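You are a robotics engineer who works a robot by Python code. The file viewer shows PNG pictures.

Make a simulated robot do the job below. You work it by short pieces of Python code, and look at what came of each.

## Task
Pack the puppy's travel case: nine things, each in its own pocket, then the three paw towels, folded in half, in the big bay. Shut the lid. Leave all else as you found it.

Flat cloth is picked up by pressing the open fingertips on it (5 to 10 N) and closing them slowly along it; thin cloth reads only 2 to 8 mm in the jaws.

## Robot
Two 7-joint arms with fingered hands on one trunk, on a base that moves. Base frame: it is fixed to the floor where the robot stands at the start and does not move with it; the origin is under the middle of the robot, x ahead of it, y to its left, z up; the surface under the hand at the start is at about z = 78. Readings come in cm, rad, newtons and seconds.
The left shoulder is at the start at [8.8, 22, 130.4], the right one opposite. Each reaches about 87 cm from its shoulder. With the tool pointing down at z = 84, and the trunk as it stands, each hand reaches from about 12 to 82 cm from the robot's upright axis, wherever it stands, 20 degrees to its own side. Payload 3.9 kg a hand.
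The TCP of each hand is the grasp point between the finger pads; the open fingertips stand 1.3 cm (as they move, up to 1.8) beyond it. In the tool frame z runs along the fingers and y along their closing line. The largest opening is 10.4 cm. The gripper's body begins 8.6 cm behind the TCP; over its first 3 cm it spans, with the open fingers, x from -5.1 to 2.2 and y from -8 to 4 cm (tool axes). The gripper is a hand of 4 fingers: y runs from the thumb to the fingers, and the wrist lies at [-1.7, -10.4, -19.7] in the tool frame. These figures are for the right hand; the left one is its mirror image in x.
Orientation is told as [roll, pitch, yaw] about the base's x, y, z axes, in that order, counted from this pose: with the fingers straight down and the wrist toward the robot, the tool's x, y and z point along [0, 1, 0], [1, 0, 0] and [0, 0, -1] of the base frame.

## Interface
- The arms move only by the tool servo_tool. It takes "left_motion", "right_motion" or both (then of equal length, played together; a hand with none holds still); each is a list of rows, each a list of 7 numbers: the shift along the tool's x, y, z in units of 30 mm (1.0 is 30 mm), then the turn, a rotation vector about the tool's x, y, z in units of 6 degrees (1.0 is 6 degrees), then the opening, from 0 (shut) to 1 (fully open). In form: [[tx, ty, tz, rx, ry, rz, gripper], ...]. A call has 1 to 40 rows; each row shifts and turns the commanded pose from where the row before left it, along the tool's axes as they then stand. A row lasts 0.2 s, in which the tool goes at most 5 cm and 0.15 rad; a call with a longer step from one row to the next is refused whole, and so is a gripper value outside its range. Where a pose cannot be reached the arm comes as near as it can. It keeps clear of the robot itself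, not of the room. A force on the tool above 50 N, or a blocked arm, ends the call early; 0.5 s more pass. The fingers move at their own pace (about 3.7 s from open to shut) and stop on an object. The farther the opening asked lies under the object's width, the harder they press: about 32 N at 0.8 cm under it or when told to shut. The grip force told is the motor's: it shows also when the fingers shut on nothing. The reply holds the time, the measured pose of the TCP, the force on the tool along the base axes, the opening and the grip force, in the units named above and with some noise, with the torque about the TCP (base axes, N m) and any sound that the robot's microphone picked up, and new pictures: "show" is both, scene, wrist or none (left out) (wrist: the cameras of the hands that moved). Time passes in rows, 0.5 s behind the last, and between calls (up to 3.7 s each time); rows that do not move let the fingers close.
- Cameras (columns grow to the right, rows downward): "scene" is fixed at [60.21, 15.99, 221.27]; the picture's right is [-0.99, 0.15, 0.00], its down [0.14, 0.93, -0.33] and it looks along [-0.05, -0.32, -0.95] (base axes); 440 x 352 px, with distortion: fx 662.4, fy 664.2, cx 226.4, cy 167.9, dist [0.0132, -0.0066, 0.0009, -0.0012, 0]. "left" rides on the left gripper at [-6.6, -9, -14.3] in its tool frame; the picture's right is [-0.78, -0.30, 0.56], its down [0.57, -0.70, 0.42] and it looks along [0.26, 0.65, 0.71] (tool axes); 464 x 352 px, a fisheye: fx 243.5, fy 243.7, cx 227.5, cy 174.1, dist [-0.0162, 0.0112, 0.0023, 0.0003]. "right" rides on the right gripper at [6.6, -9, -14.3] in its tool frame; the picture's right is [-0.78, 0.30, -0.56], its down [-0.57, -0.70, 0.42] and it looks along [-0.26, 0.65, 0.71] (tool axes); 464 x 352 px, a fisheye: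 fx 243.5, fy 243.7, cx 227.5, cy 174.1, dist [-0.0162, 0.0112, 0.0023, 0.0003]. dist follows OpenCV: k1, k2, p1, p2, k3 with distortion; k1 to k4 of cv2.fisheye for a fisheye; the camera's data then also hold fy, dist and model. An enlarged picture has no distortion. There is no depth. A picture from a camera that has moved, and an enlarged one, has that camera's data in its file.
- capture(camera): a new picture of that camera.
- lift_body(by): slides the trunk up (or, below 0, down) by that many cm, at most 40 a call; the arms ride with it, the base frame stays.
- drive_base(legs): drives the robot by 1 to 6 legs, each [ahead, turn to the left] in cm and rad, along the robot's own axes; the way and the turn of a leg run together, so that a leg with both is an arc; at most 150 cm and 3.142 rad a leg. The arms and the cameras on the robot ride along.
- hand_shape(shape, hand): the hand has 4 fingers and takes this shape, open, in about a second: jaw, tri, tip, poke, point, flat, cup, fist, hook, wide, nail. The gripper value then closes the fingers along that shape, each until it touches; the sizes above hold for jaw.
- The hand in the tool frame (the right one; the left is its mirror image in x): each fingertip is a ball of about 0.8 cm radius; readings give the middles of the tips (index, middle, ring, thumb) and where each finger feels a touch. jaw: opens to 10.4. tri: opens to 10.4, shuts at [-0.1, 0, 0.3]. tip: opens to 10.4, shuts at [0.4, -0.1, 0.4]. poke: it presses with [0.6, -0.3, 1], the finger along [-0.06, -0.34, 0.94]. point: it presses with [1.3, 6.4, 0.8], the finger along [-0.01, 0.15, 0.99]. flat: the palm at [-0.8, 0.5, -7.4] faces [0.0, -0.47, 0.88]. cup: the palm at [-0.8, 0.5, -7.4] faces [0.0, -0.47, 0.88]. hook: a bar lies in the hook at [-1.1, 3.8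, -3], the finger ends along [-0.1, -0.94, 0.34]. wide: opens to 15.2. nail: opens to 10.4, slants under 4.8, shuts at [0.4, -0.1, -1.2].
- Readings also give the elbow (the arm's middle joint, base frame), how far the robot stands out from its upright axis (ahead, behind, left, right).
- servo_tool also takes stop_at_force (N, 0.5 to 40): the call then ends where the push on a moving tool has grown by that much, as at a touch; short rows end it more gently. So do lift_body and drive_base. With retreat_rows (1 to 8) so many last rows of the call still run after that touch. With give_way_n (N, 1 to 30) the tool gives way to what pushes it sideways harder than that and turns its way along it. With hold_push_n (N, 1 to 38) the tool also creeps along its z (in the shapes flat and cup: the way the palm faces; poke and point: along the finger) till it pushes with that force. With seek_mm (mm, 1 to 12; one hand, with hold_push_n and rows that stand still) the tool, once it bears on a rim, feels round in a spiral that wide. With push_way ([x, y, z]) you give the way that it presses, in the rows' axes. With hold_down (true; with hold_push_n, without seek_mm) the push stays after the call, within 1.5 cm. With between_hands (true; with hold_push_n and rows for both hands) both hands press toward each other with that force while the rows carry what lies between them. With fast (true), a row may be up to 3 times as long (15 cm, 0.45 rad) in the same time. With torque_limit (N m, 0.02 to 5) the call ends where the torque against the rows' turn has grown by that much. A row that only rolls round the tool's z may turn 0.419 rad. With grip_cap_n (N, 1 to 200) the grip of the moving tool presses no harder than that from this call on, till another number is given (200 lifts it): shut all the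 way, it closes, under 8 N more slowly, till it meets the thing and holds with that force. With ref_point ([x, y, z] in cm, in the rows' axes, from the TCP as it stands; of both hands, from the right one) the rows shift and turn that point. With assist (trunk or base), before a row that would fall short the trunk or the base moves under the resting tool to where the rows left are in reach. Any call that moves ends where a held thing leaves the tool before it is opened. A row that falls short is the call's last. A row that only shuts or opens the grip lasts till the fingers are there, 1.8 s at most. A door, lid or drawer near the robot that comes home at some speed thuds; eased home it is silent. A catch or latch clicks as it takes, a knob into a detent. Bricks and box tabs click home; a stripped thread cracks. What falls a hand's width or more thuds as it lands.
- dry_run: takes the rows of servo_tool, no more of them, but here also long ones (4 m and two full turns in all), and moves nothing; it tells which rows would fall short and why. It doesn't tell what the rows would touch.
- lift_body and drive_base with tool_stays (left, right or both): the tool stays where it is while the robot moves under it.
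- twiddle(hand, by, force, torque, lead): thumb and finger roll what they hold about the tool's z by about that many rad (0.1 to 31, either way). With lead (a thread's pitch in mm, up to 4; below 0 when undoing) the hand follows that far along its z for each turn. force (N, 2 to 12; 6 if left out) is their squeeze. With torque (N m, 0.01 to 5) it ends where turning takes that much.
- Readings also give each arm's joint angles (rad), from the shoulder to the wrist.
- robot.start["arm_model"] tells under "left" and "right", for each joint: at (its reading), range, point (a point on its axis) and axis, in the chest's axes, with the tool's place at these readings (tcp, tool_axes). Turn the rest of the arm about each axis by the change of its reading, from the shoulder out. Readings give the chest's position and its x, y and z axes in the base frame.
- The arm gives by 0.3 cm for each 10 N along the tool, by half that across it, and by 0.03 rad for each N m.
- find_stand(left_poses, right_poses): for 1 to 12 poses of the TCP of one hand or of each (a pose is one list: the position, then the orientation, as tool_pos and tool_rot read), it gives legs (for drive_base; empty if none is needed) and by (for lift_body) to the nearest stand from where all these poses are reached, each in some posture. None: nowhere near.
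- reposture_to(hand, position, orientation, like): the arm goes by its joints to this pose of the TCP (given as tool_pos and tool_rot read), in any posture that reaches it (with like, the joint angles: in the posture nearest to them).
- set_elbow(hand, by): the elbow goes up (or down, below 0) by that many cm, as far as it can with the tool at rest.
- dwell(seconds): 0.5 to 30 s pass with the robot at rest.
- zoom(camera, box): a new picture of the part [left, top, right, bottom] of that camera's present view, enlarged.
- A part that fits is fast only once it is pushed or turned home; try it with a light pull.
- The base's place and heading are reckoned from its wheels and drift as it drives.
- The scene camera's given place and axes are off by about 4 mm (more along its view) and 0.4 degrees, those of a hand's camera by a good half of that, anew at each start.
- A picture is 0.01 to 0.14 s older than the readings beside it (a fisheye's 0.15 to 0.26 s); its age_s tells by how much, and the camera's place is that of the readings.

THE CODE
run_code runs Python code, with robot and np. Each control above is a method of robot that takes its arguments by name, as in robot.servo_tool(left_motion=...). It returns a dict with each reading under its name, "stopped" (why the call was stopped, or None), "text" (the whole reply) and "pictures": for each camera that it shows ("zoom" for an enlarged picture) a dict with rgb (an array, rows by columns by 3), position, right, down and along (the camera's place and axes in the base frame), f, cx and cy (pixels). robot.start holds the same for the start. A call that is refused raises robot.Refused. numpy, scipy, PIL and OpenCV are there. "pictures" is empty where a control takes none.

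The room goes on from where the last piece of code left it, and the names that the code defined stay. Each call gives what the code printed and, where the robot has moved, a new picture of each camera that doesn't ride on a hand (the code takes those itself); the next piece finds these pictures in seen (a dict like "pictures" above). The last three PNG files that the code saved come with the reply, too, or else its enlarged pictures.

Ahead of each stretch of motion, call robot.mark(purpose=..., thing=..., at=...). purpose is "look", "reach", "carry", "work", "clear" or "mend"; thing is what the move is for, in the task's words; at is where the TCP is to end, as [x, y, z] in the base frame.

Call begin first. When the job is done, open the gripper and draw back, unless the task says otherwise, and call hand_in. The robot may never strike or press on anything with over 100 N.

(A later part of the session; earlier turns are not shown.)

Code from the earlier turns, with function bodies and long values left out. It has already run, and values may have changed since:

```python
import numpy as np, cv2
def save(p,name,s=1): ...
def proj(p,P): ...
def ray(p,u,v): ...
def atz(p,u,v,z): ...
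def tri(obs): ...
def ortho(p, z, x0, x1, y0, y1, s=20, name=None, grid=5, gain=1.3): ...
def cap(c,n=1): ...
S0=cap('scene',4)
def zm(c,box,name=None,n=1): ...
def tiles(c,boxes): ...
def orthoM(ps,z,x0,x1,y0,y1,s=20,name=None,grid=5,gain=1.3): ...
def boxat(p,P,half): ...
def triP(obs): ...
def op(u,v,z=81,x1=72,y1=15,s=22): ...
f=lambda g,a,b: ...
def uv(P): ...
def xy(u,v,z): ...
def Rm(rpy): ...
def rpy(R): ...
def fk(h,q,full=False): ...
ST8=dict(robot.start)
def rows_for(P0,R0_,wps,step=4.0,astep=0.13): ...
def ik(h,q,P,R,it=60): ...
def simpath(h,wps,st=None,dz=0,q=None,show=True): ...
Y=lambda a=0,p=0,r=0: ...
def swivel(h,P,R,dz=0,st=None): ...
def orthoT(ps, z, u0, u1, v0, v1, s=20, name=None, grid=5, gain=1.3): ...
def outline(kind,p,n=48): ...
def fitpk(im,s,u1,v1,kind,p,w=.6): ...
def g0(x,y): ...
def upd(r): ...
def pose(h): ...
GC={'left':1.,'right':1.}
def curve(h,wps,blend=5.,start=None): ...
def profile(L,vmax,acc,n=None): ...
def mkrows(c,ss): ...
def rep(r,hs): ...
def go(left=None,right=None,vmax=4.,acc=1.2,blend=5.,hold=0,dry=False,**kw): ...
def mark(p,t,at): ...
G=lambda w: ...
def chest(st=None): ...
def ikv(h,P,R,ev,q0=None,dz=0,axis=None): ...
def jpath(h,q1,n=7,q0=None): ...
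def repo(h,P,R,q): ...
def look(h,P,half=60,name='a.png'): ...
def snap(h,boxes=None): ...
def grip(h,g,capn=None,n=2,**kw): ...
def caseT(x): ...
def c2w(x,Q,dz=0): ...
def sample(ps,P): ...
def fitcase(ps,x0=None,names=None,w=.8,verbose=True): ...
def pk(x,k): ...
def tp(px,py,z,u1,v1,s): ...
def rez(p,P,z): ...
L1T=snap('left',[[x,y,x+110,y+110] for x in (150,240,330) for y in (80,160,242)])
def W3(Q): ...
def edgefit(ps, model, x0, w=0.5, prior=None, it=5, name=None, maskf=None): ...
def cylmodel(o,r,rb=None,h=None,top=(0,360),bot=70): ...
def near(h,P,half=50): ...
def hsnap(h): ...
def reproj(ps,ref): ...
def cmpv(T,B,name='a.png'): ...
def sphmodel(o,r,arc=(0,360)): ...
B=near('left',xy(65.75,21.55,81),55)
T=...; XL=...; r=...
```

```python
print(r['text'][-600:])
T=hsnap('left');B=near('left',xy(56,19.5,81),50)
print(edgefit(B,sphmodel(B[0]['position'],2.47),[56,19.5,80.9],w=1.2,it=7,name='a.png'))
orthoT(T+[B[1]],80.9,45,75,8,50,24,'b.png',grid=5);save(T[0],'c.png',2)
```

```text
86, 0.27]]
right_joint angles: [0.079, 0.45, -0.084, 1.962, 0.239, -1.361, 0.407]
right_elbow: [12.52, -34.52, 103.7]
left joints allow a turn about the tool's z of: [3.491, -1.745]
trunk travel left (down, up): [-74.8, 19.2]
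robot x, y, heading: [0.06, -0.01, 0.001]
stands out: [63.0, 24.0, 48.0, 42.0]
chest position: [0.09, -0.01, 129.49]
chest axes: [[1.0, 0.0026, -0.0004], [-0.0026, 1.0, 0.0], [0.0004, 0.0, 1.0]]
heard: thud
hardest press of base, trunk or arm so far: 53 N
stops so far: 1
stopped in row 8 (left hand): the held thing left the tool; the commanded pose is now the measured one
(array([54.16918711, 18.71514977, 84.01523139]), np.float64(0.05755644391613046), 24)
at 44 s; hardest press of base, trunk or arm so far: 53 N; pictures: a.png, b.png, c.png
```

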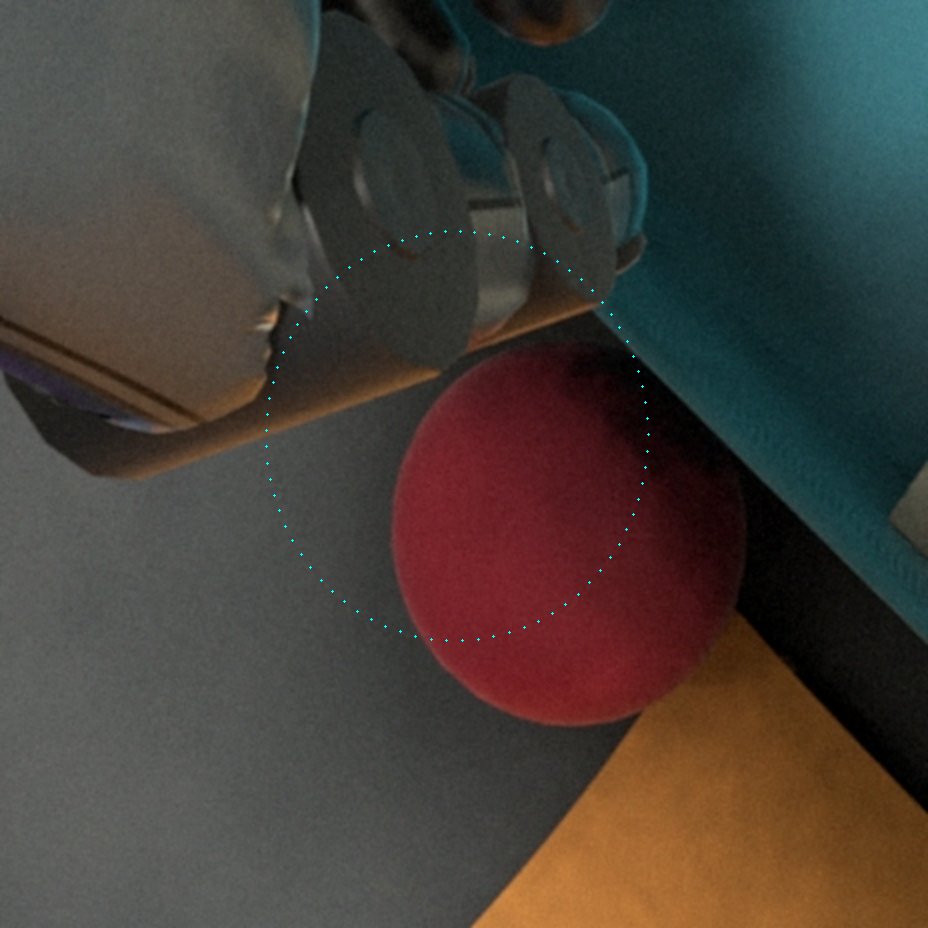

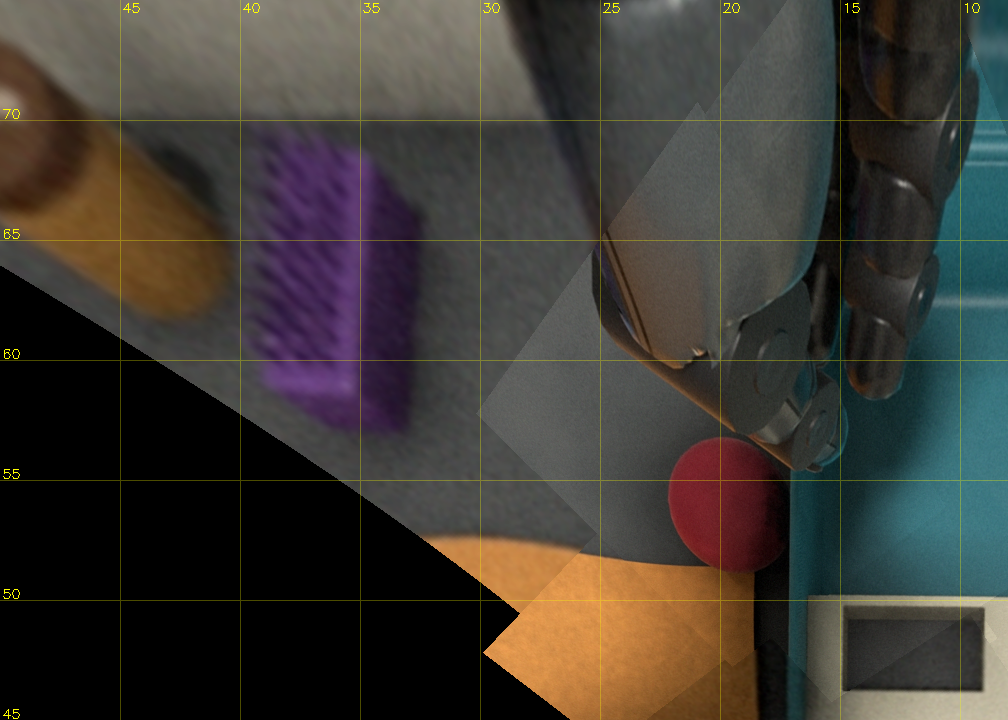

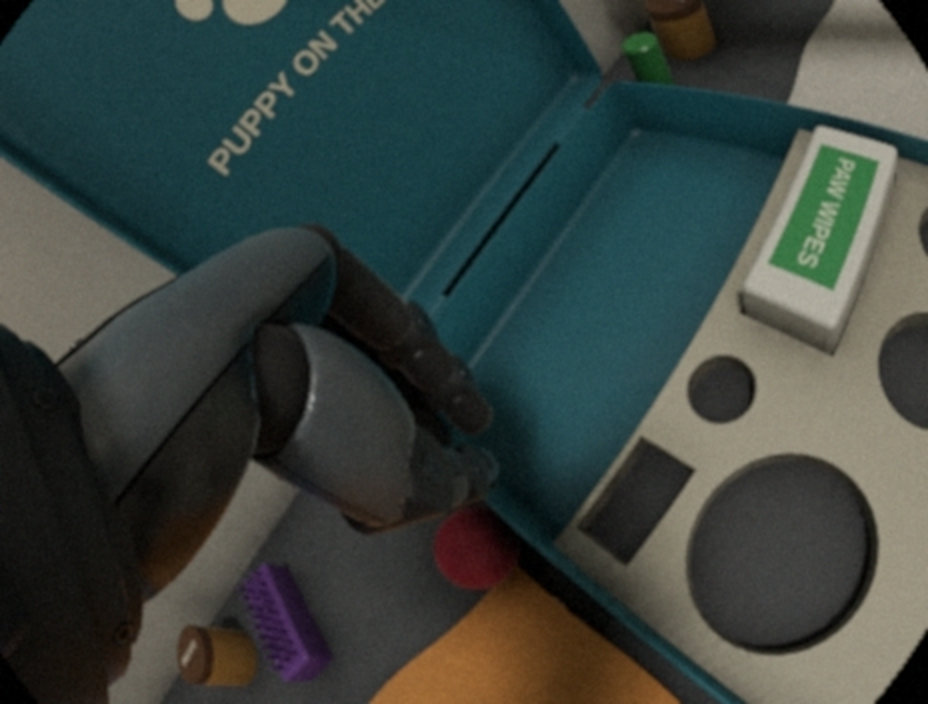

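```python
b=edgefit(B,sphmodel(B[0]['position'],2.47),[53.9,19.5,80.9],w=.5,name='a.png');print(b)
mark('mend','ball',xy(54,19.55,80.3))
GC['left']=G(7)
r=go(left=[(xy(53.5,19.0,90.5),Y(-5),G(7)),(xy(54,19.6,87),Y(0))],vmax=1.2,acc=.6,blend=1.5)
B=near('left',xy(54,19.5,81),55);b=edgefit(B,sphmodel(B[0]['position'],2.47),b[0],w=.5,name='a.png');print(b);save(B[0],'b.png',2)
```

```text
(array([53.75355938, 19.4510099 , 80.99065439]), np.float64(0.01287010827182794), 66)
left uvz [53.96 19.6  87.04] rpy [-0.1 -0.1 -0. ] F [-0.2, -0.2, 0.2] w 6.96 gf 0.1 elbow [ 16.14  42.47 111.3 ] q [ 0.5   0.78 -1.04  1.82  0.26 -1.02  1.08]
  stopped: None | chest z 129.5 | clock: 47.1 ; left joints allow a turn about the tool's z of: [3.665, -1.92] ; hardest press of base, trunk or arm so far: 53 N ; stops so far: 1
(array([54.03182502, 19.39182003, 80.73595982]), np.float64(0.007486498900336591), 74)
at 47 s; hardest press of base, trunk or arm so far: 53 N; pictures: scene, a.png, b.png
```

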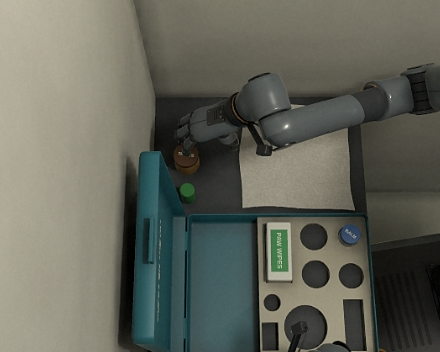

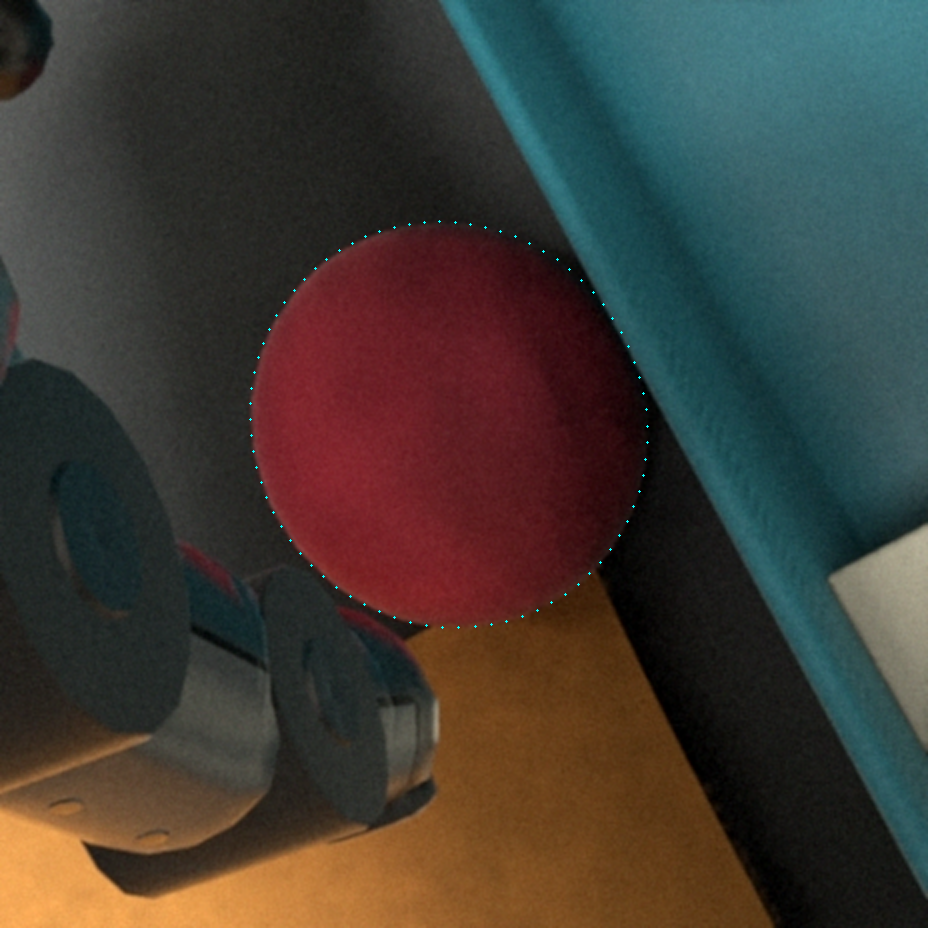

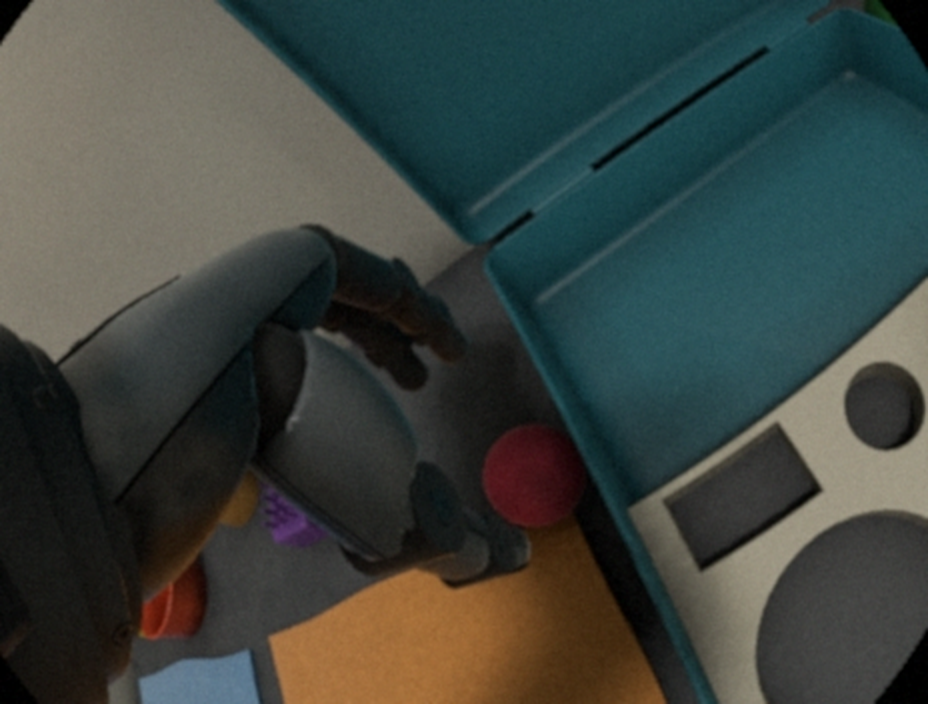

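```python
r=go(left=[(xy(54.05,19.42,80.35),Y(0),G(7))],vmax=.6,acc=.4,stop_at_force=3)
r=grip('left',0.,6)
B=near('left',xy(54,19.5,81),65);b=edgefit(B,sphmodel(B[0]['position'],2.47),b[0],w=.5,name='a.png');print(b)
```

```text
left uvz [54.04 19.36 80.32] rpy [-0.  -0.1 -0.1] F [-0.1, 0.0, 0.1] w 6.96 gf 0.0 elbow [ 15.95  40.22 109.13] q [ 0.47  0.69 -1.1   1.61  0.15 -0.88  1.12]
  stopped: None | chest z 129.54 | clock: 50.2 ; left joints allow a turn about the tool's z of: [0.698, -2.269] ; hardest press of base, trunk or arm so far: 53 N ; stops so far: 1
left uvz [54.05 19.36 80.34] rpy [-0.1 -0.1 -0.1] F [-0.1, -0.1, 0.1] w 4.18 gf 5.8 elbow [ 15.95  40.22 109.13] q [ 0.47  0.69 -1.1   1.61  0.15 -0.88  1.12]
  stopped: None | chest z 129.54 | clock: 52.3 ; left_mean force: [-0.07, -0.11, 0.23] ; left_touch: [[-0.65, 2.15, 0.23], [0.92, 2.26, 0.45], -, [-0.02, -2.3, 0.17]] ; right_mean force: [-0.18, 0.1, 0.22] ; left joints allow a turn about the tool's z of: [0.698, -2.269] ; hardest press of base, trunk or arm so far: 53 N ; stops so far: 1
[[-0.92, 2.71, 0.31], [1.13, 3.04, 0.35], [3.05, -0.7, -6.0], [-0.04, -2.93, 0.28]]
(array([53.90407981, 19.39282369, 80.86137887]), np.float64(0.030638070660176986), 36)
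at 52 s; hardest press of base, trunk or arm so far: 53 N; pictures: scene, a.png
```

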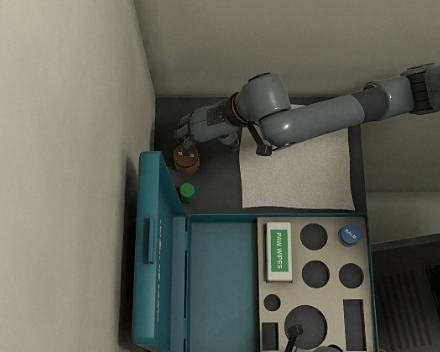

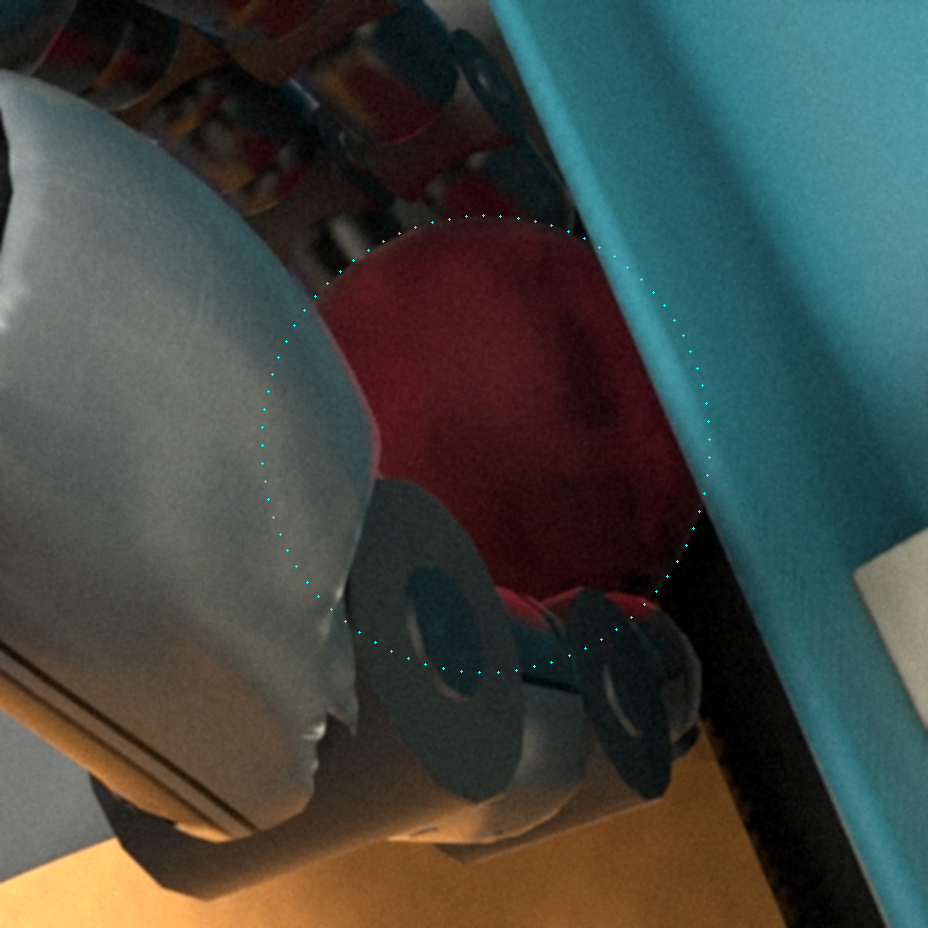

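```python
mark('carry','ball',xy(29.8,0,83.7))
r=go(left=[(xy(54.05,19.4,84),Y(0),0)],vmax=1.2,acc=.5);print(ST8['left_fingertips'])
T=near('left',xy(54,19.5,84.5),65);cmpv(T,B)
P=uv(pose('left')[0]);print(edgefit(T,sphmodel(T[0]['position'],2.47),[P[0],P[1],P[2]+.5],name='b.png'))
```

```text
left uvz [54.09 19.4  84.09] rpy [0.  0.4 0.4] F [0.0, 0.1, -0.9] w 4.23 gf 5.7 elbow [ 16.36  41.59 110.39] q [ 0.5   0.74 -1.08  1.73  0.22 -0.97  1.11]
  stopped: None | chest z 129.45 | clock: 53.8 ; left_touch: [[-0.62, 2.18, 0.27], [0.89, 2.3, 0.41], -, [-0.03, -2.3, 0.09]] ; left joints allow a turn about the tool's z of: [0.873, -2.618] ; hardest press of base, trunk or arm so far: 53 N ; stops so far: 1
[[-0.92, 2.71, 0.31], [1.19, 2.87, 0.39], [3.02, -0.59, -6.39], [-0.04, -2.93, 0.28]]
(array([53.96449021, 19.44846129, 84.50044305]), np.float64(0.012386420221111222), 61)
at 54 s; hardest press of base, trunk or arm so far: 53 N; pictures: scene, a.png, b.png
```

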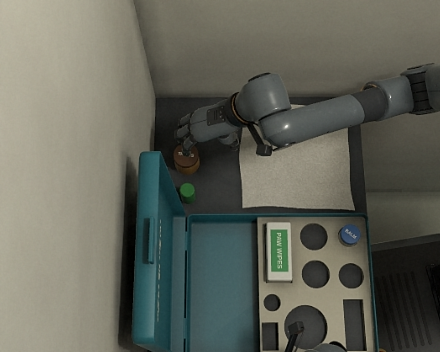

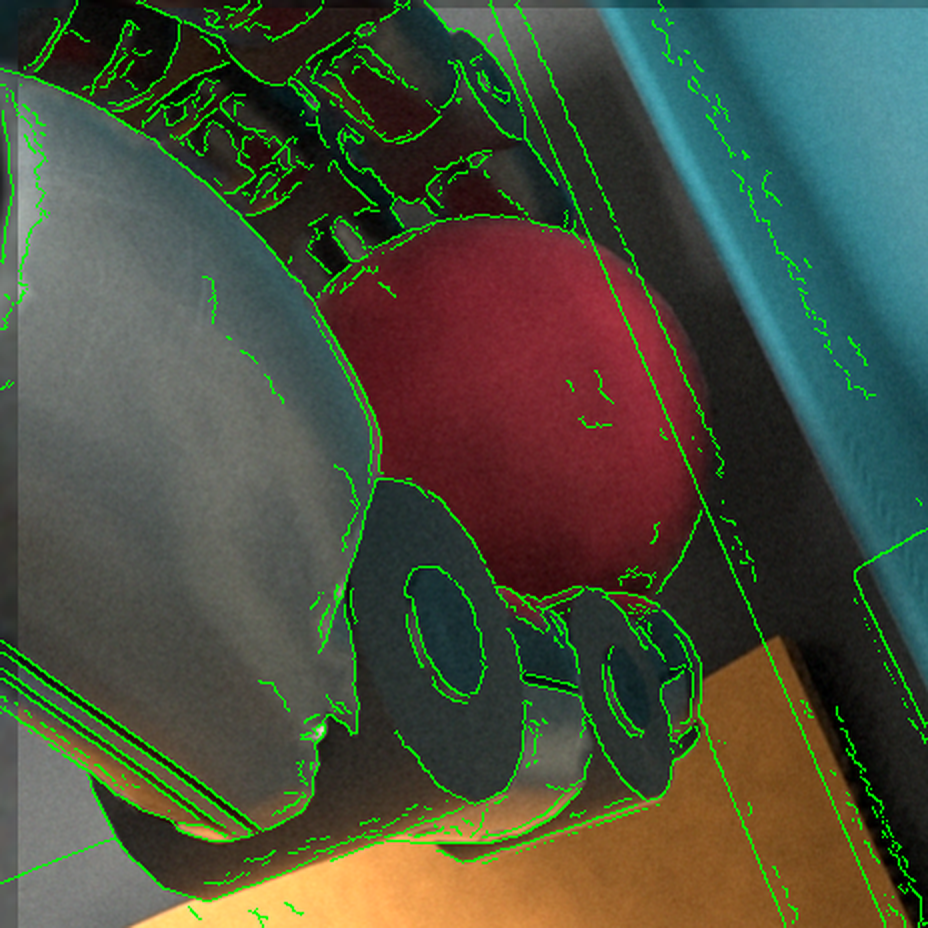

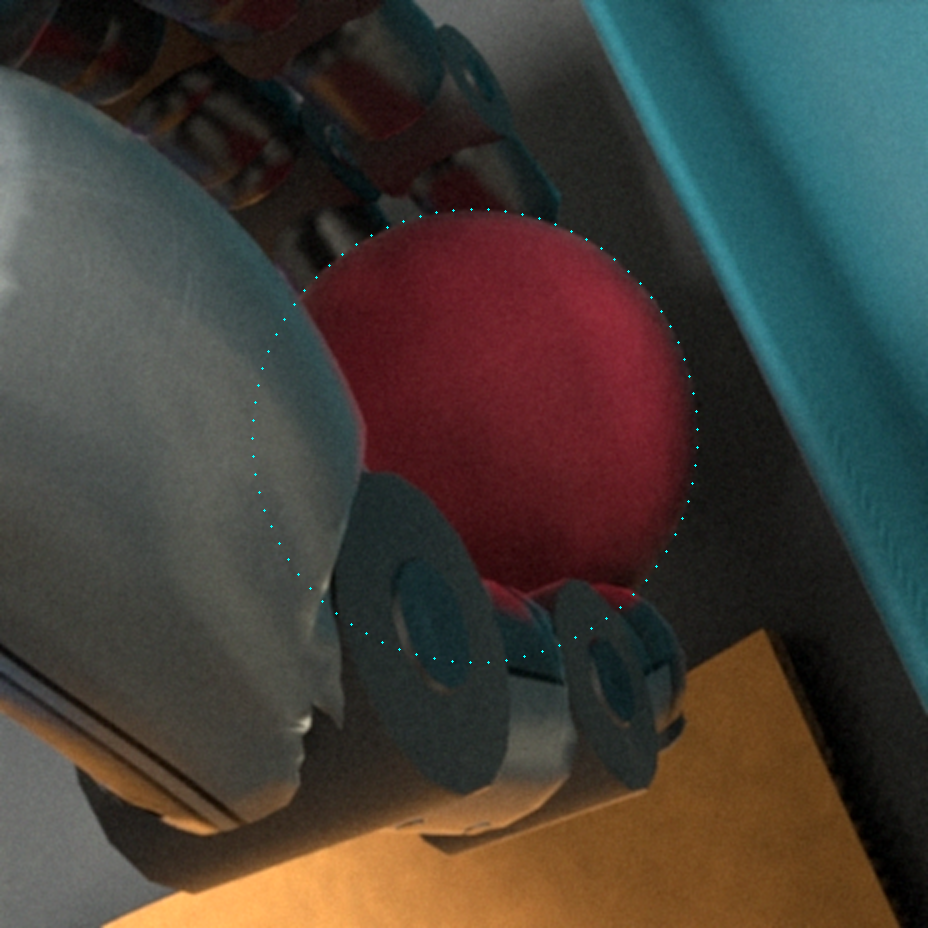

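```python
r=go(left=[(xy(54,19.4,89.5),Y(),0),(xy(29.9,0,89.5),Y(-70)),(xy(29.9,0,86),Y(-70))],vmax=3,acc=.6,blend=2.5)
if not r['stopped']:
    T=hsnap('left');XL=fitcase(T,XL);print(pk(XL,'ball'))
    P=uv(pose('left')[0]);print(edgefit(T,sphmodel(T[0]['position'],2.47),[P[0],P[1],P[2]+.4],name='a.png'));save(T[0],'b.png',2)
```

```text
left uvz [2.981e+01 2.000e-02 8.577e+01] rpy [  0.2   0.1 -70.1] F [-0.3, -0.2, -0.9] w 4.09 gf 6.1 elbow [ 16.59  42.83 112.01] q [ 0.57  0.82 -1.52  2.23  0.39 -0.8   0.34]
  stopped: None | chest z 129.51 | clock: 58.2 ; left_touch: [[-0.56, 2.22, 0.26], [0.91, 2.31, 0.43], -, [0.13, -2.4, 0.2]] ; left joints allow a turn about the tool's z of: [4.189, -2.269] ; hardest press of base, trunk or arm so far: 53 N ; stops so far: 1
case fit [-1.23 -0.7   0.27] [-0.37 -0.29 -0.67] n 189 med 0.017
[29.63  0.21 82.43]
(array([2.98646913e+01, 1.66615453e-02, 8.60104766e+01]), np.float64(0.014333699846696302), 57)
at 58 s; hardest press of base, trunk or arm so far: 53 N; pictures: scene, a.png, b.png
```

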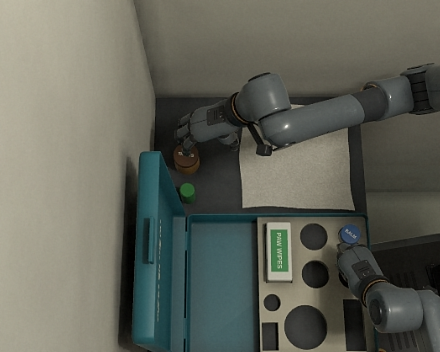

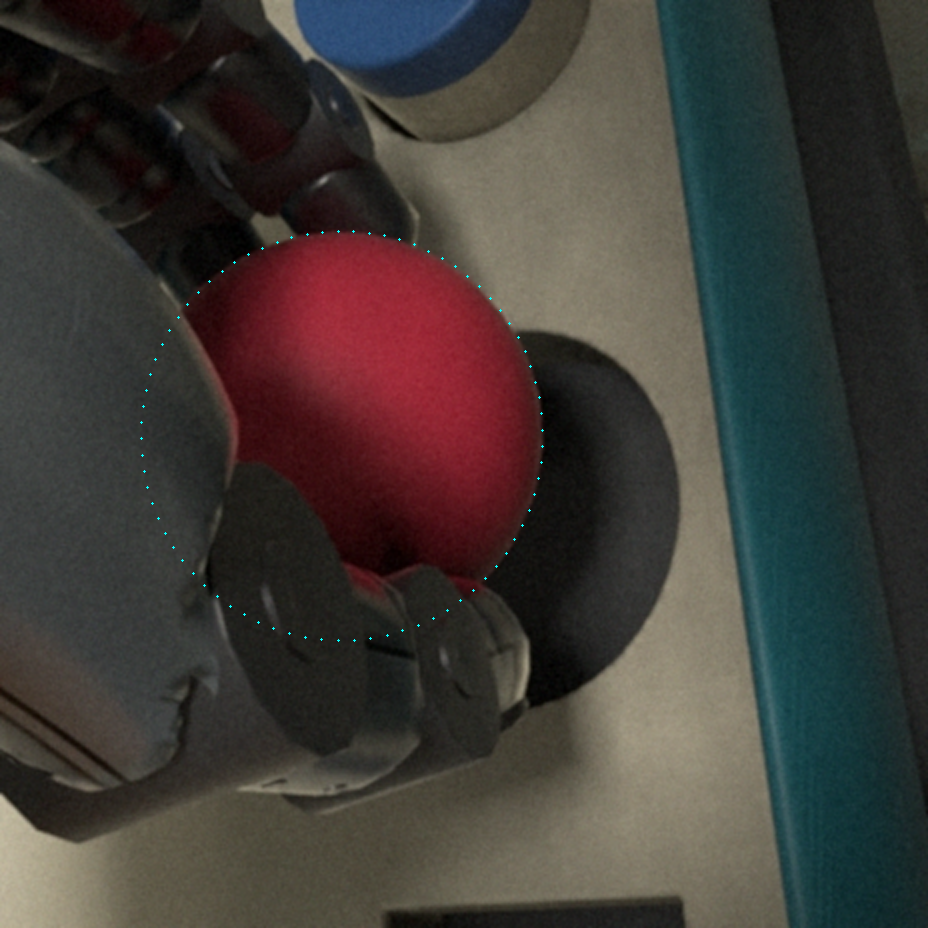

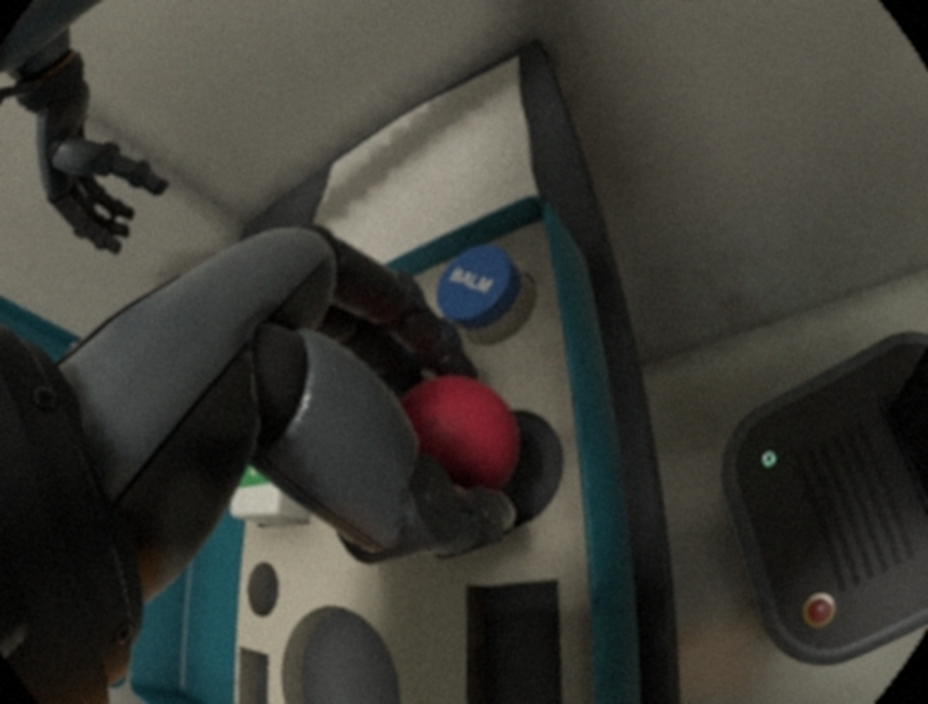

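```python
Tbase=T
r=go(left=[(xy(29.62,.2,85.2),Y(-70)),(xy(29.62,.2,82.9),Y(-70))],vmax=.5,acc=.4,blend=.3,stop_at_force=3)
if uv(pose('left')[0])[2]<84.2:
    mark('clear','ball',xy(29.6,.2,90))
    r=grip('left',G(5.6),n=1)
T=near('left',xy(29.6,.2,83),70);save(T[1],'a.png',2)
for z in(20,25,30):print(z,[uv(atz(Tbase[0],a/2,b/2,z)) for a,b in((722,450),(775,620),(900,335))],uv(atz(S0,372,245,z)),uv(atz(S0,439,235,z)))
```

```text
left uvz [29.65  0.21 83.29] rpy [  0.2   0.2 -70.1] F [0.2, -0.4, 0.4] w 4.15 gf 6.0 elbow [ 15.96  42.45 111.09] q [ 0.54  0.8  -1.53  2.16  0.36 -0.75  0.32]
  stopped: stopped in row 7 (left hand): the force on the tool changed by as much as was asked; the commanded pose now lies on the row's line, as far along as the tool got | chest z 129.51 | clock: 60.2 ; left_touch: [[-0.63, 2.28, 0.28], [0.92, 2.35, 0.43], -, [-0.07, -2.5, 0.31]] ; left joints allow a turn about the tool's z of: [4.189, -2.094] ; hardest press of base, trunk or arm so far: 53 N ; stops so far: 1 ; stopped in row 7 (left hand): the force on the tool changed by as much as was asked; the commanded pose now lies on the row's line, as far along as the tool got
left uvz [29.64  0.2  83.28] rpy [  0.2   0.1 -70.1] F [-0.2, -0.5, 0.1] w 5.54 gf 0.1 elbow [ 15.83  42.45 111.09] q [ 0.54  0.8  -1.53  2.16  0.35 -0.75  0.32]
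  stopped: None | chest z 129.51 | clock: 61.6 ; left_mean force: [-0.12, -0.42, 0.23] ; right_mean force: [-0.06, -0.1, 0.25] ; left joints allow a turn about the tool's z of: [4.189, -2.094] ; hardest press of base, trunk or arm so far: 53 N ; stops so far: 1
[[-0.99, 3.5, 0.42], [1.03, 3.46, 0.38], [3.06, -0.67, -5.45], [0.04, -3.69, 0.3]]
20 [array([ 22.23, -14.71,  20.  ]), array([18.19, 13.91, 20.  ]), array([-14.47, -23.56,  20.  ])] [ 11.95 -19.2   20.  ] [ -9.09 -22.21  20.  ]
25 [array([ 22.11, -13.4 ,  25.  ]), array([18.32, 13.43, 25.  ]), array([-12.29, -21.7 ,  25.  ])] [ 13.07 -18.12  25.  ] [ -7.44 -21.05  25.  ]
30 [array([ 21.99, -12.1 ,  30.  ]), array([18.46, 12.95, 30.  ]), array([-10.12, -19.84,  30.  ])] [ 14.2  -17.03  30.  ] [ -5.79 -19.88  30.  ]
at 62 s; hardest press of base, trunk or arm so far: 53 N; pictures: scene, a.png
```

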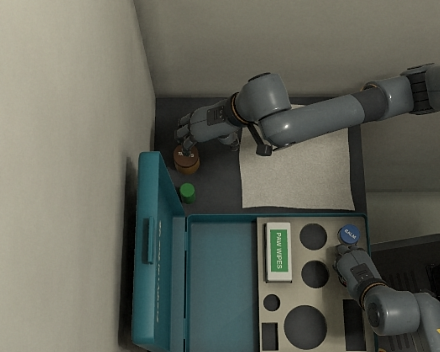

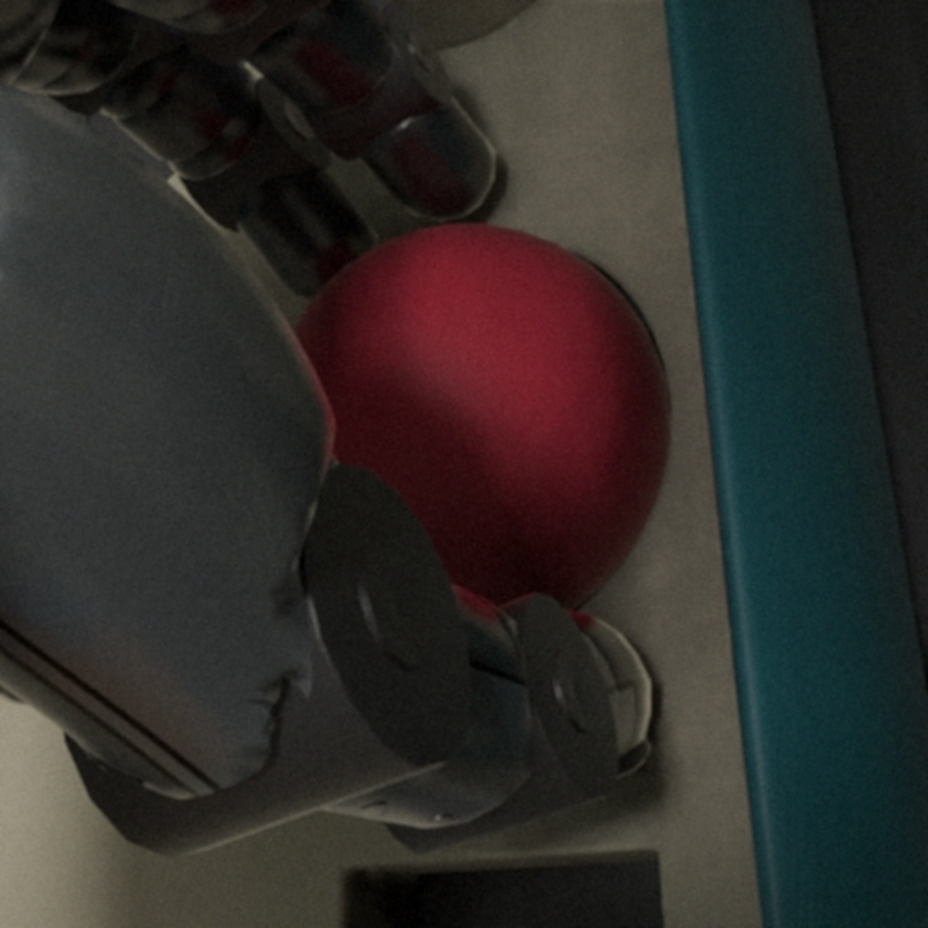

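```python
wp=[(xy(29.65,.2,91),Y(-70),G(5.6)),(xy(50,27,94),Y(20),G(6)),(xy(61.5,36.3,92),Y(86.6)),(xy(62.3,36.3,87),Y(86.6))]
go(left=wp,dry=True);q=simpath('left',[w[:2] for w in wp]+[(xy(62.3,36.3,81),Y(86.6))])
wp2=[(xy(29.65,.2,91),Y(-70),G(5.6)),(xy(63,36.3,90),Y(-93.4)),(xy(63,36.3,81),Y(-93.4))];go(left=wp2,dry=True)
```

```text
27 every row is in reach
[30.  0. 91.] elbow uvz [ 17.56  43.93 113.99] v range 42.6 43.9 wrist [ 27.66  10.59 110.65] err 0.000 [ 0.63  0.87 -1.47  2.37  0.46 -0.89  0.37]
[50. 27. 94.] elbow uvz [ 12.42  46.87 114.82] v range 45.2 47.9 wrist [ 39.61  25.01 113.65] err 0.000 [ 0.42  1.   -0.91  2.1   0.29 -1.3   1.35]
[62. 36. 92.] elbow uvz [ 25.53  35.13 113.2 ] v range 35.1 46.1 wrist [ 59.2   25.98 111.66] err 0.000 [ 0.79  0.5  -0.82  1.17  0.32 -1.74  1.97]
[62. 36. 87.] elbow uvz [ 26.3   32.87 112.7 ] v range 32.9 35.0 wrist [ 60.    25.98 106.65] err 0.000 [ 0.81  0.42 -0.88  0.97  0.31 -1.6   1.99]
[62. 36. 81.] elbow uvz [ 27.22  29.36 112.22] v range 29.4 32.6 wrist [ 60.    25.98 100.66] err 0.000 [ 0.84  0.3  -0.96  0.68  0.33 -1.41  2.02]
19 left hand would fall short: row 15, 16, 17, 18, 19 (row 15: the arm is stretched; short by 1.3 cm and 0.017 rad; the last pose is in reach with the trunk moved by -25.0 cm; with assist the robot looks for a place from which the rows are in reach)
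at 62 s; hardest press of base, trunk or arm so far: 53 N; pictures: scene
```

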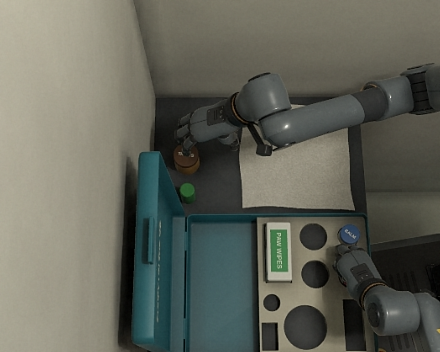

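```python
mark('reach','brush',xy(62.5,36.3,81))
r=go(left=wp)
T=hsnap('left');orthoT(T,81.7,52,76,26,52,34,'a.png',grid=1e3);orthoT(L1T,81.7,52,76,26,52,34,'b.png',grid=1e3);save(T[0],'c.png',2)
```

```text
left uvz [62.32 36.3  86.94] rpy [ 0.2  0.3 86.3] F [-0.3, -0.1, 0.0] w 5.89 gf 0.0 elbow [ 26.27  32.63 112.61] q [ 0.8   0.41 -0.86  0.96  0.3  -1.59  1.98]
  stopped: None | chest z 129.58 | clock: 67.5 ; left joints allow a turn about the tool's z of: [1.92, -0.349] ; hardest press of base, trunk or arm so far: 53 N ; stops so far: 1
at 67 s; hardest press of base, trunk or arm so far: 53 N; pictures: scene, a.png, b.png, c.png
```

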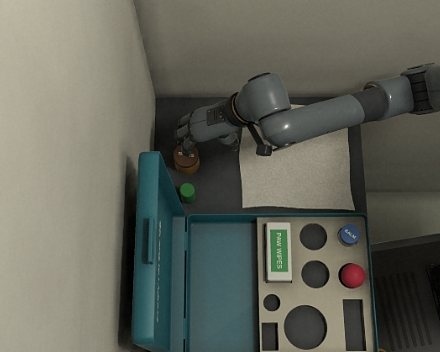

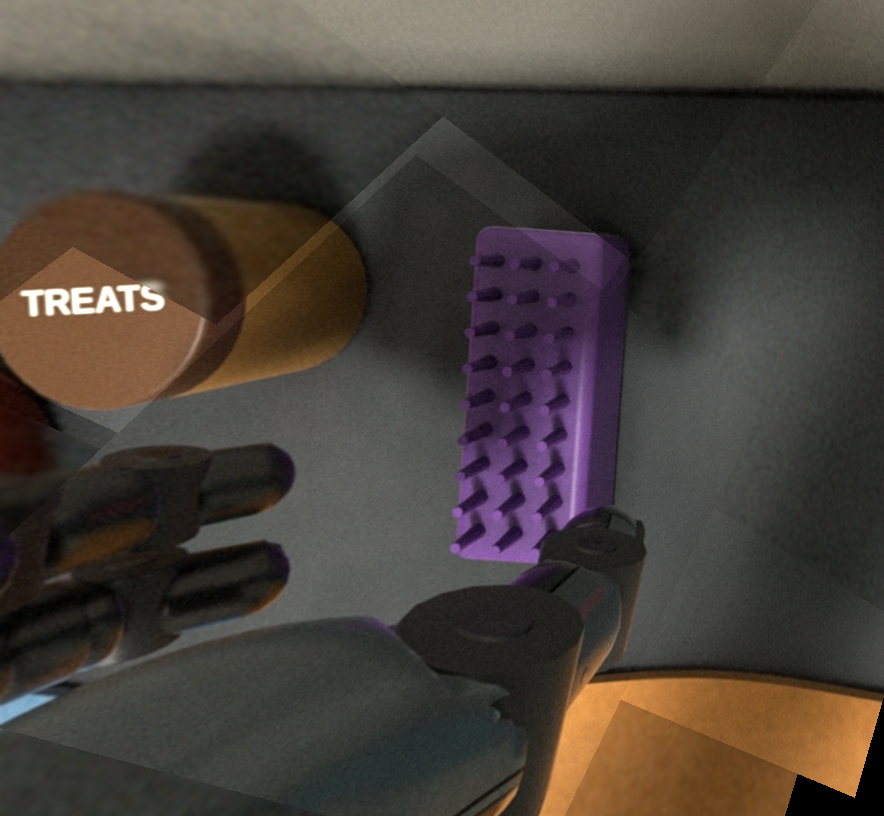

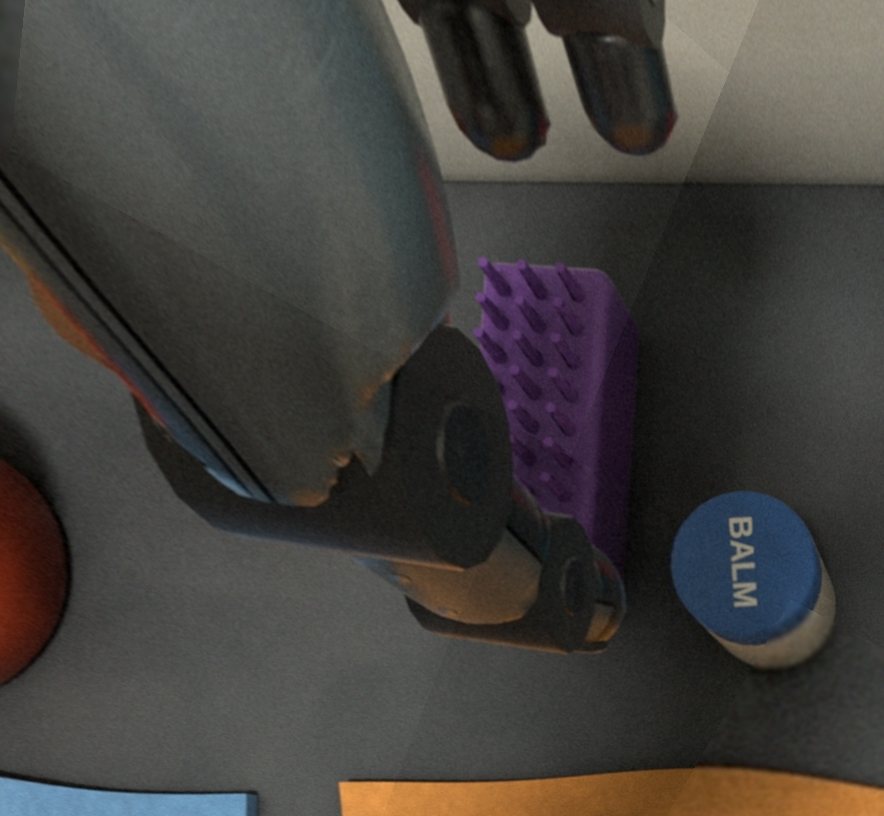

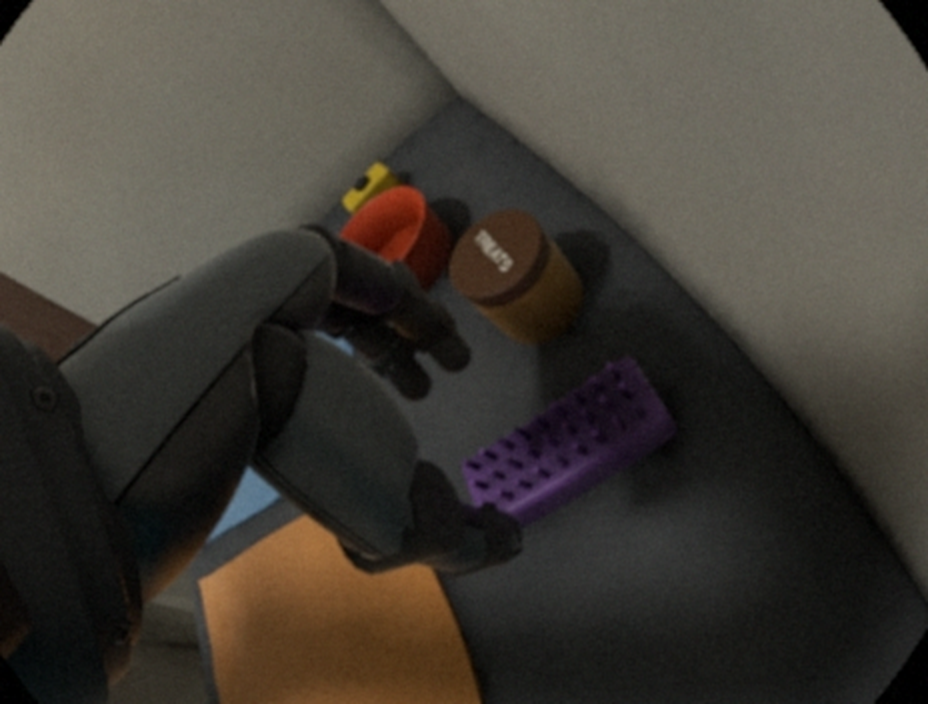

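```python
Tleftwall=T
r=go(left=[(xy(64,36.8,84),Y(85.8),G(5.9)),(xy(64,36.8,80.4),Y(85.8))],vmax=1.5,acc=.6,blend=1.2)
r=grip('left',0.,8)
B=near('left',xy(64.2,36.8,81),90);orthoT(B,81.1,56,72,30,44,55,'a.png',grid=1e3);save(B[1],'b.png',2)
```

```text
left uvz [64.02 36.8  80.36] rpy [-0.2 -0.1 86. ] F [-0.4, -0.2, 0.1] w 5.89 gf 0.0 elbow [ 29.75  23.95 114.6 ] q [ 1.    0.14 -1.15  0.27  0.54 -1.2   1.97]
  stopped: None | chest z 129.5 | clock: 69.3 ; left joints allow a turn about the tool's z of: [0.0, 0.0] ; hardest press of base, trunk or arm so far: 53 N ; stops so far: 1
left uvz [63.98 36.83 80.34] rpy [-0.1 -0.2 86. ] F [-0.5, -0.2, 0.1] w 3.39 gf 7.6 elbow [ 29.75  23.95 114.6 ] q [ 0.99  0.14 -1.15  0.27  0.54 -1.21  1.97]
  stopped: None | chest z 129.5 | clock: 71.4 ; left_mean force: [-0.35, -0.1, 0.14] ; left_touch: [[-0.88, 1.88, 0.39], [1.14, 1.86, 0.4], -, [0.06, -2.0, 0.22]] ; right_mean force: [0.03, 0.04, 0.12] ; left joints allow a turn about the tool's z of: [0.0, 0.0] ; hardest press of base, trunk or arm so far: 53 N ; stops so far: 1
[[-0.89, 2.31, 0.42], [1.11, 2.37, 0.44], [2.98, -0.7, -6.01], [0.03, -2.62, 0.27]]
at 71 s; hardest press of base, trunk or arm so far: 53 N; pictures: scene, a.png, b.png
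```

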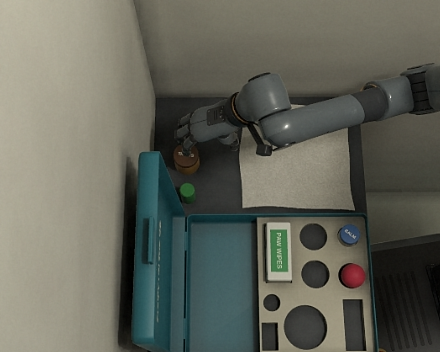

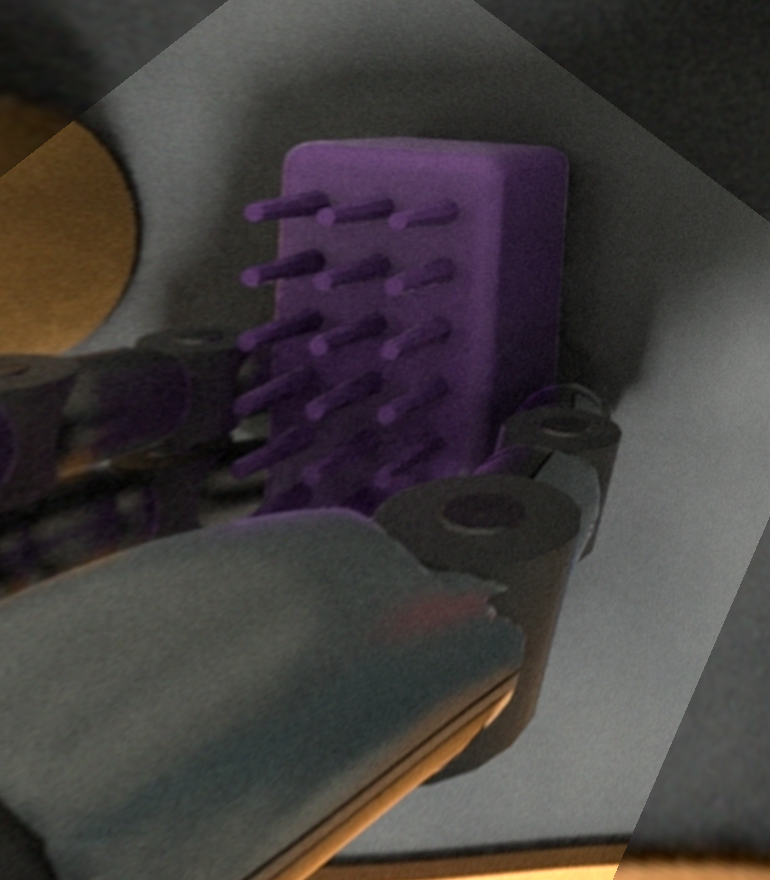

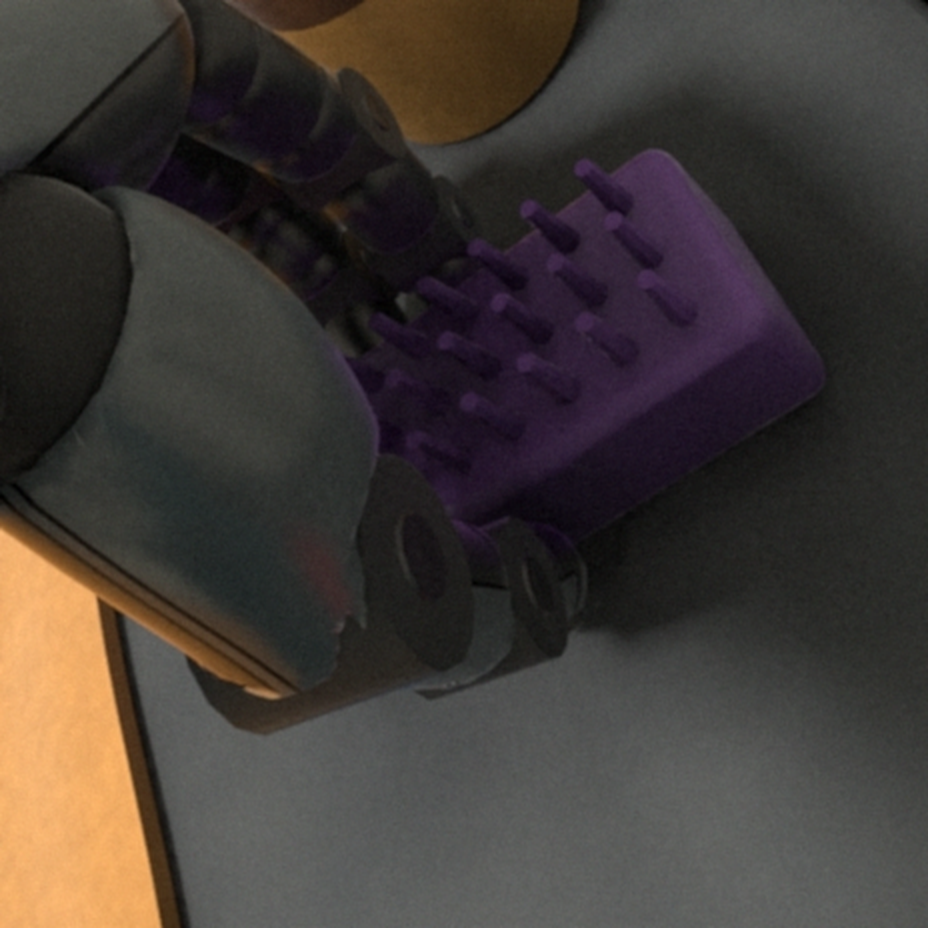

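```python
print(pk(XL,'brush'))
wp=[(xy(62.5,36.3,89.5),Y(86),0),(xy(48,25,90),Y(35)),(xy(29.9,10.6,90),Y(-1.5)),(xy(29.9,10.6,86.6),Y(-1.5))]
go(left=wp,dry=True,blend=3)
mark('carry','brush',xy(29.9,10.6,83.3))
r=go(left=wp,blend=3)
T=hsnap('left');XL=fitcase(T,XL);print(pk(XL,'brush'));orthoT(T,82.45,23,40,0,19,50,'a.png',grid=1);save(T[0],'b.png',2);cmpv(T,B,'c.png')
```

```text
[29.75 10.23 82.36]
19 every row is in reach
left uvz [29.98 10.54 86.65] rpy [ 0.  -0.2 -1.2] F [-0.5, -0.2, -0.7] w 3.39 gf 8.5 elbow [  4.28  43.37 108.71] q [ 0.1   0.86 -1.35  2.31 -0.37 -1.31  1.38]
  stopped: None | chest z 129.49 | clock: 75.6 ; left_touch: [[-0.88, 1.91, 0.4], [1.12, 1.79, 0.43], -, [0.03, -1.94, 0.3]] ; left joints allow a turn about the tool's z of: [1.571, -1.396] ; hardest press of base, trunk or arm so far: 53 N ; stops so far: 1
case fit [-0.77 -1.03  0.03] [-0.43  0.17 -0.46] n 310 med 0.02
[30.19  9.87 82.19]
at 76 s; hardest press of base, trunk or arm so far: 53 N; pictures: scene, a.png, b.png, c.png
```

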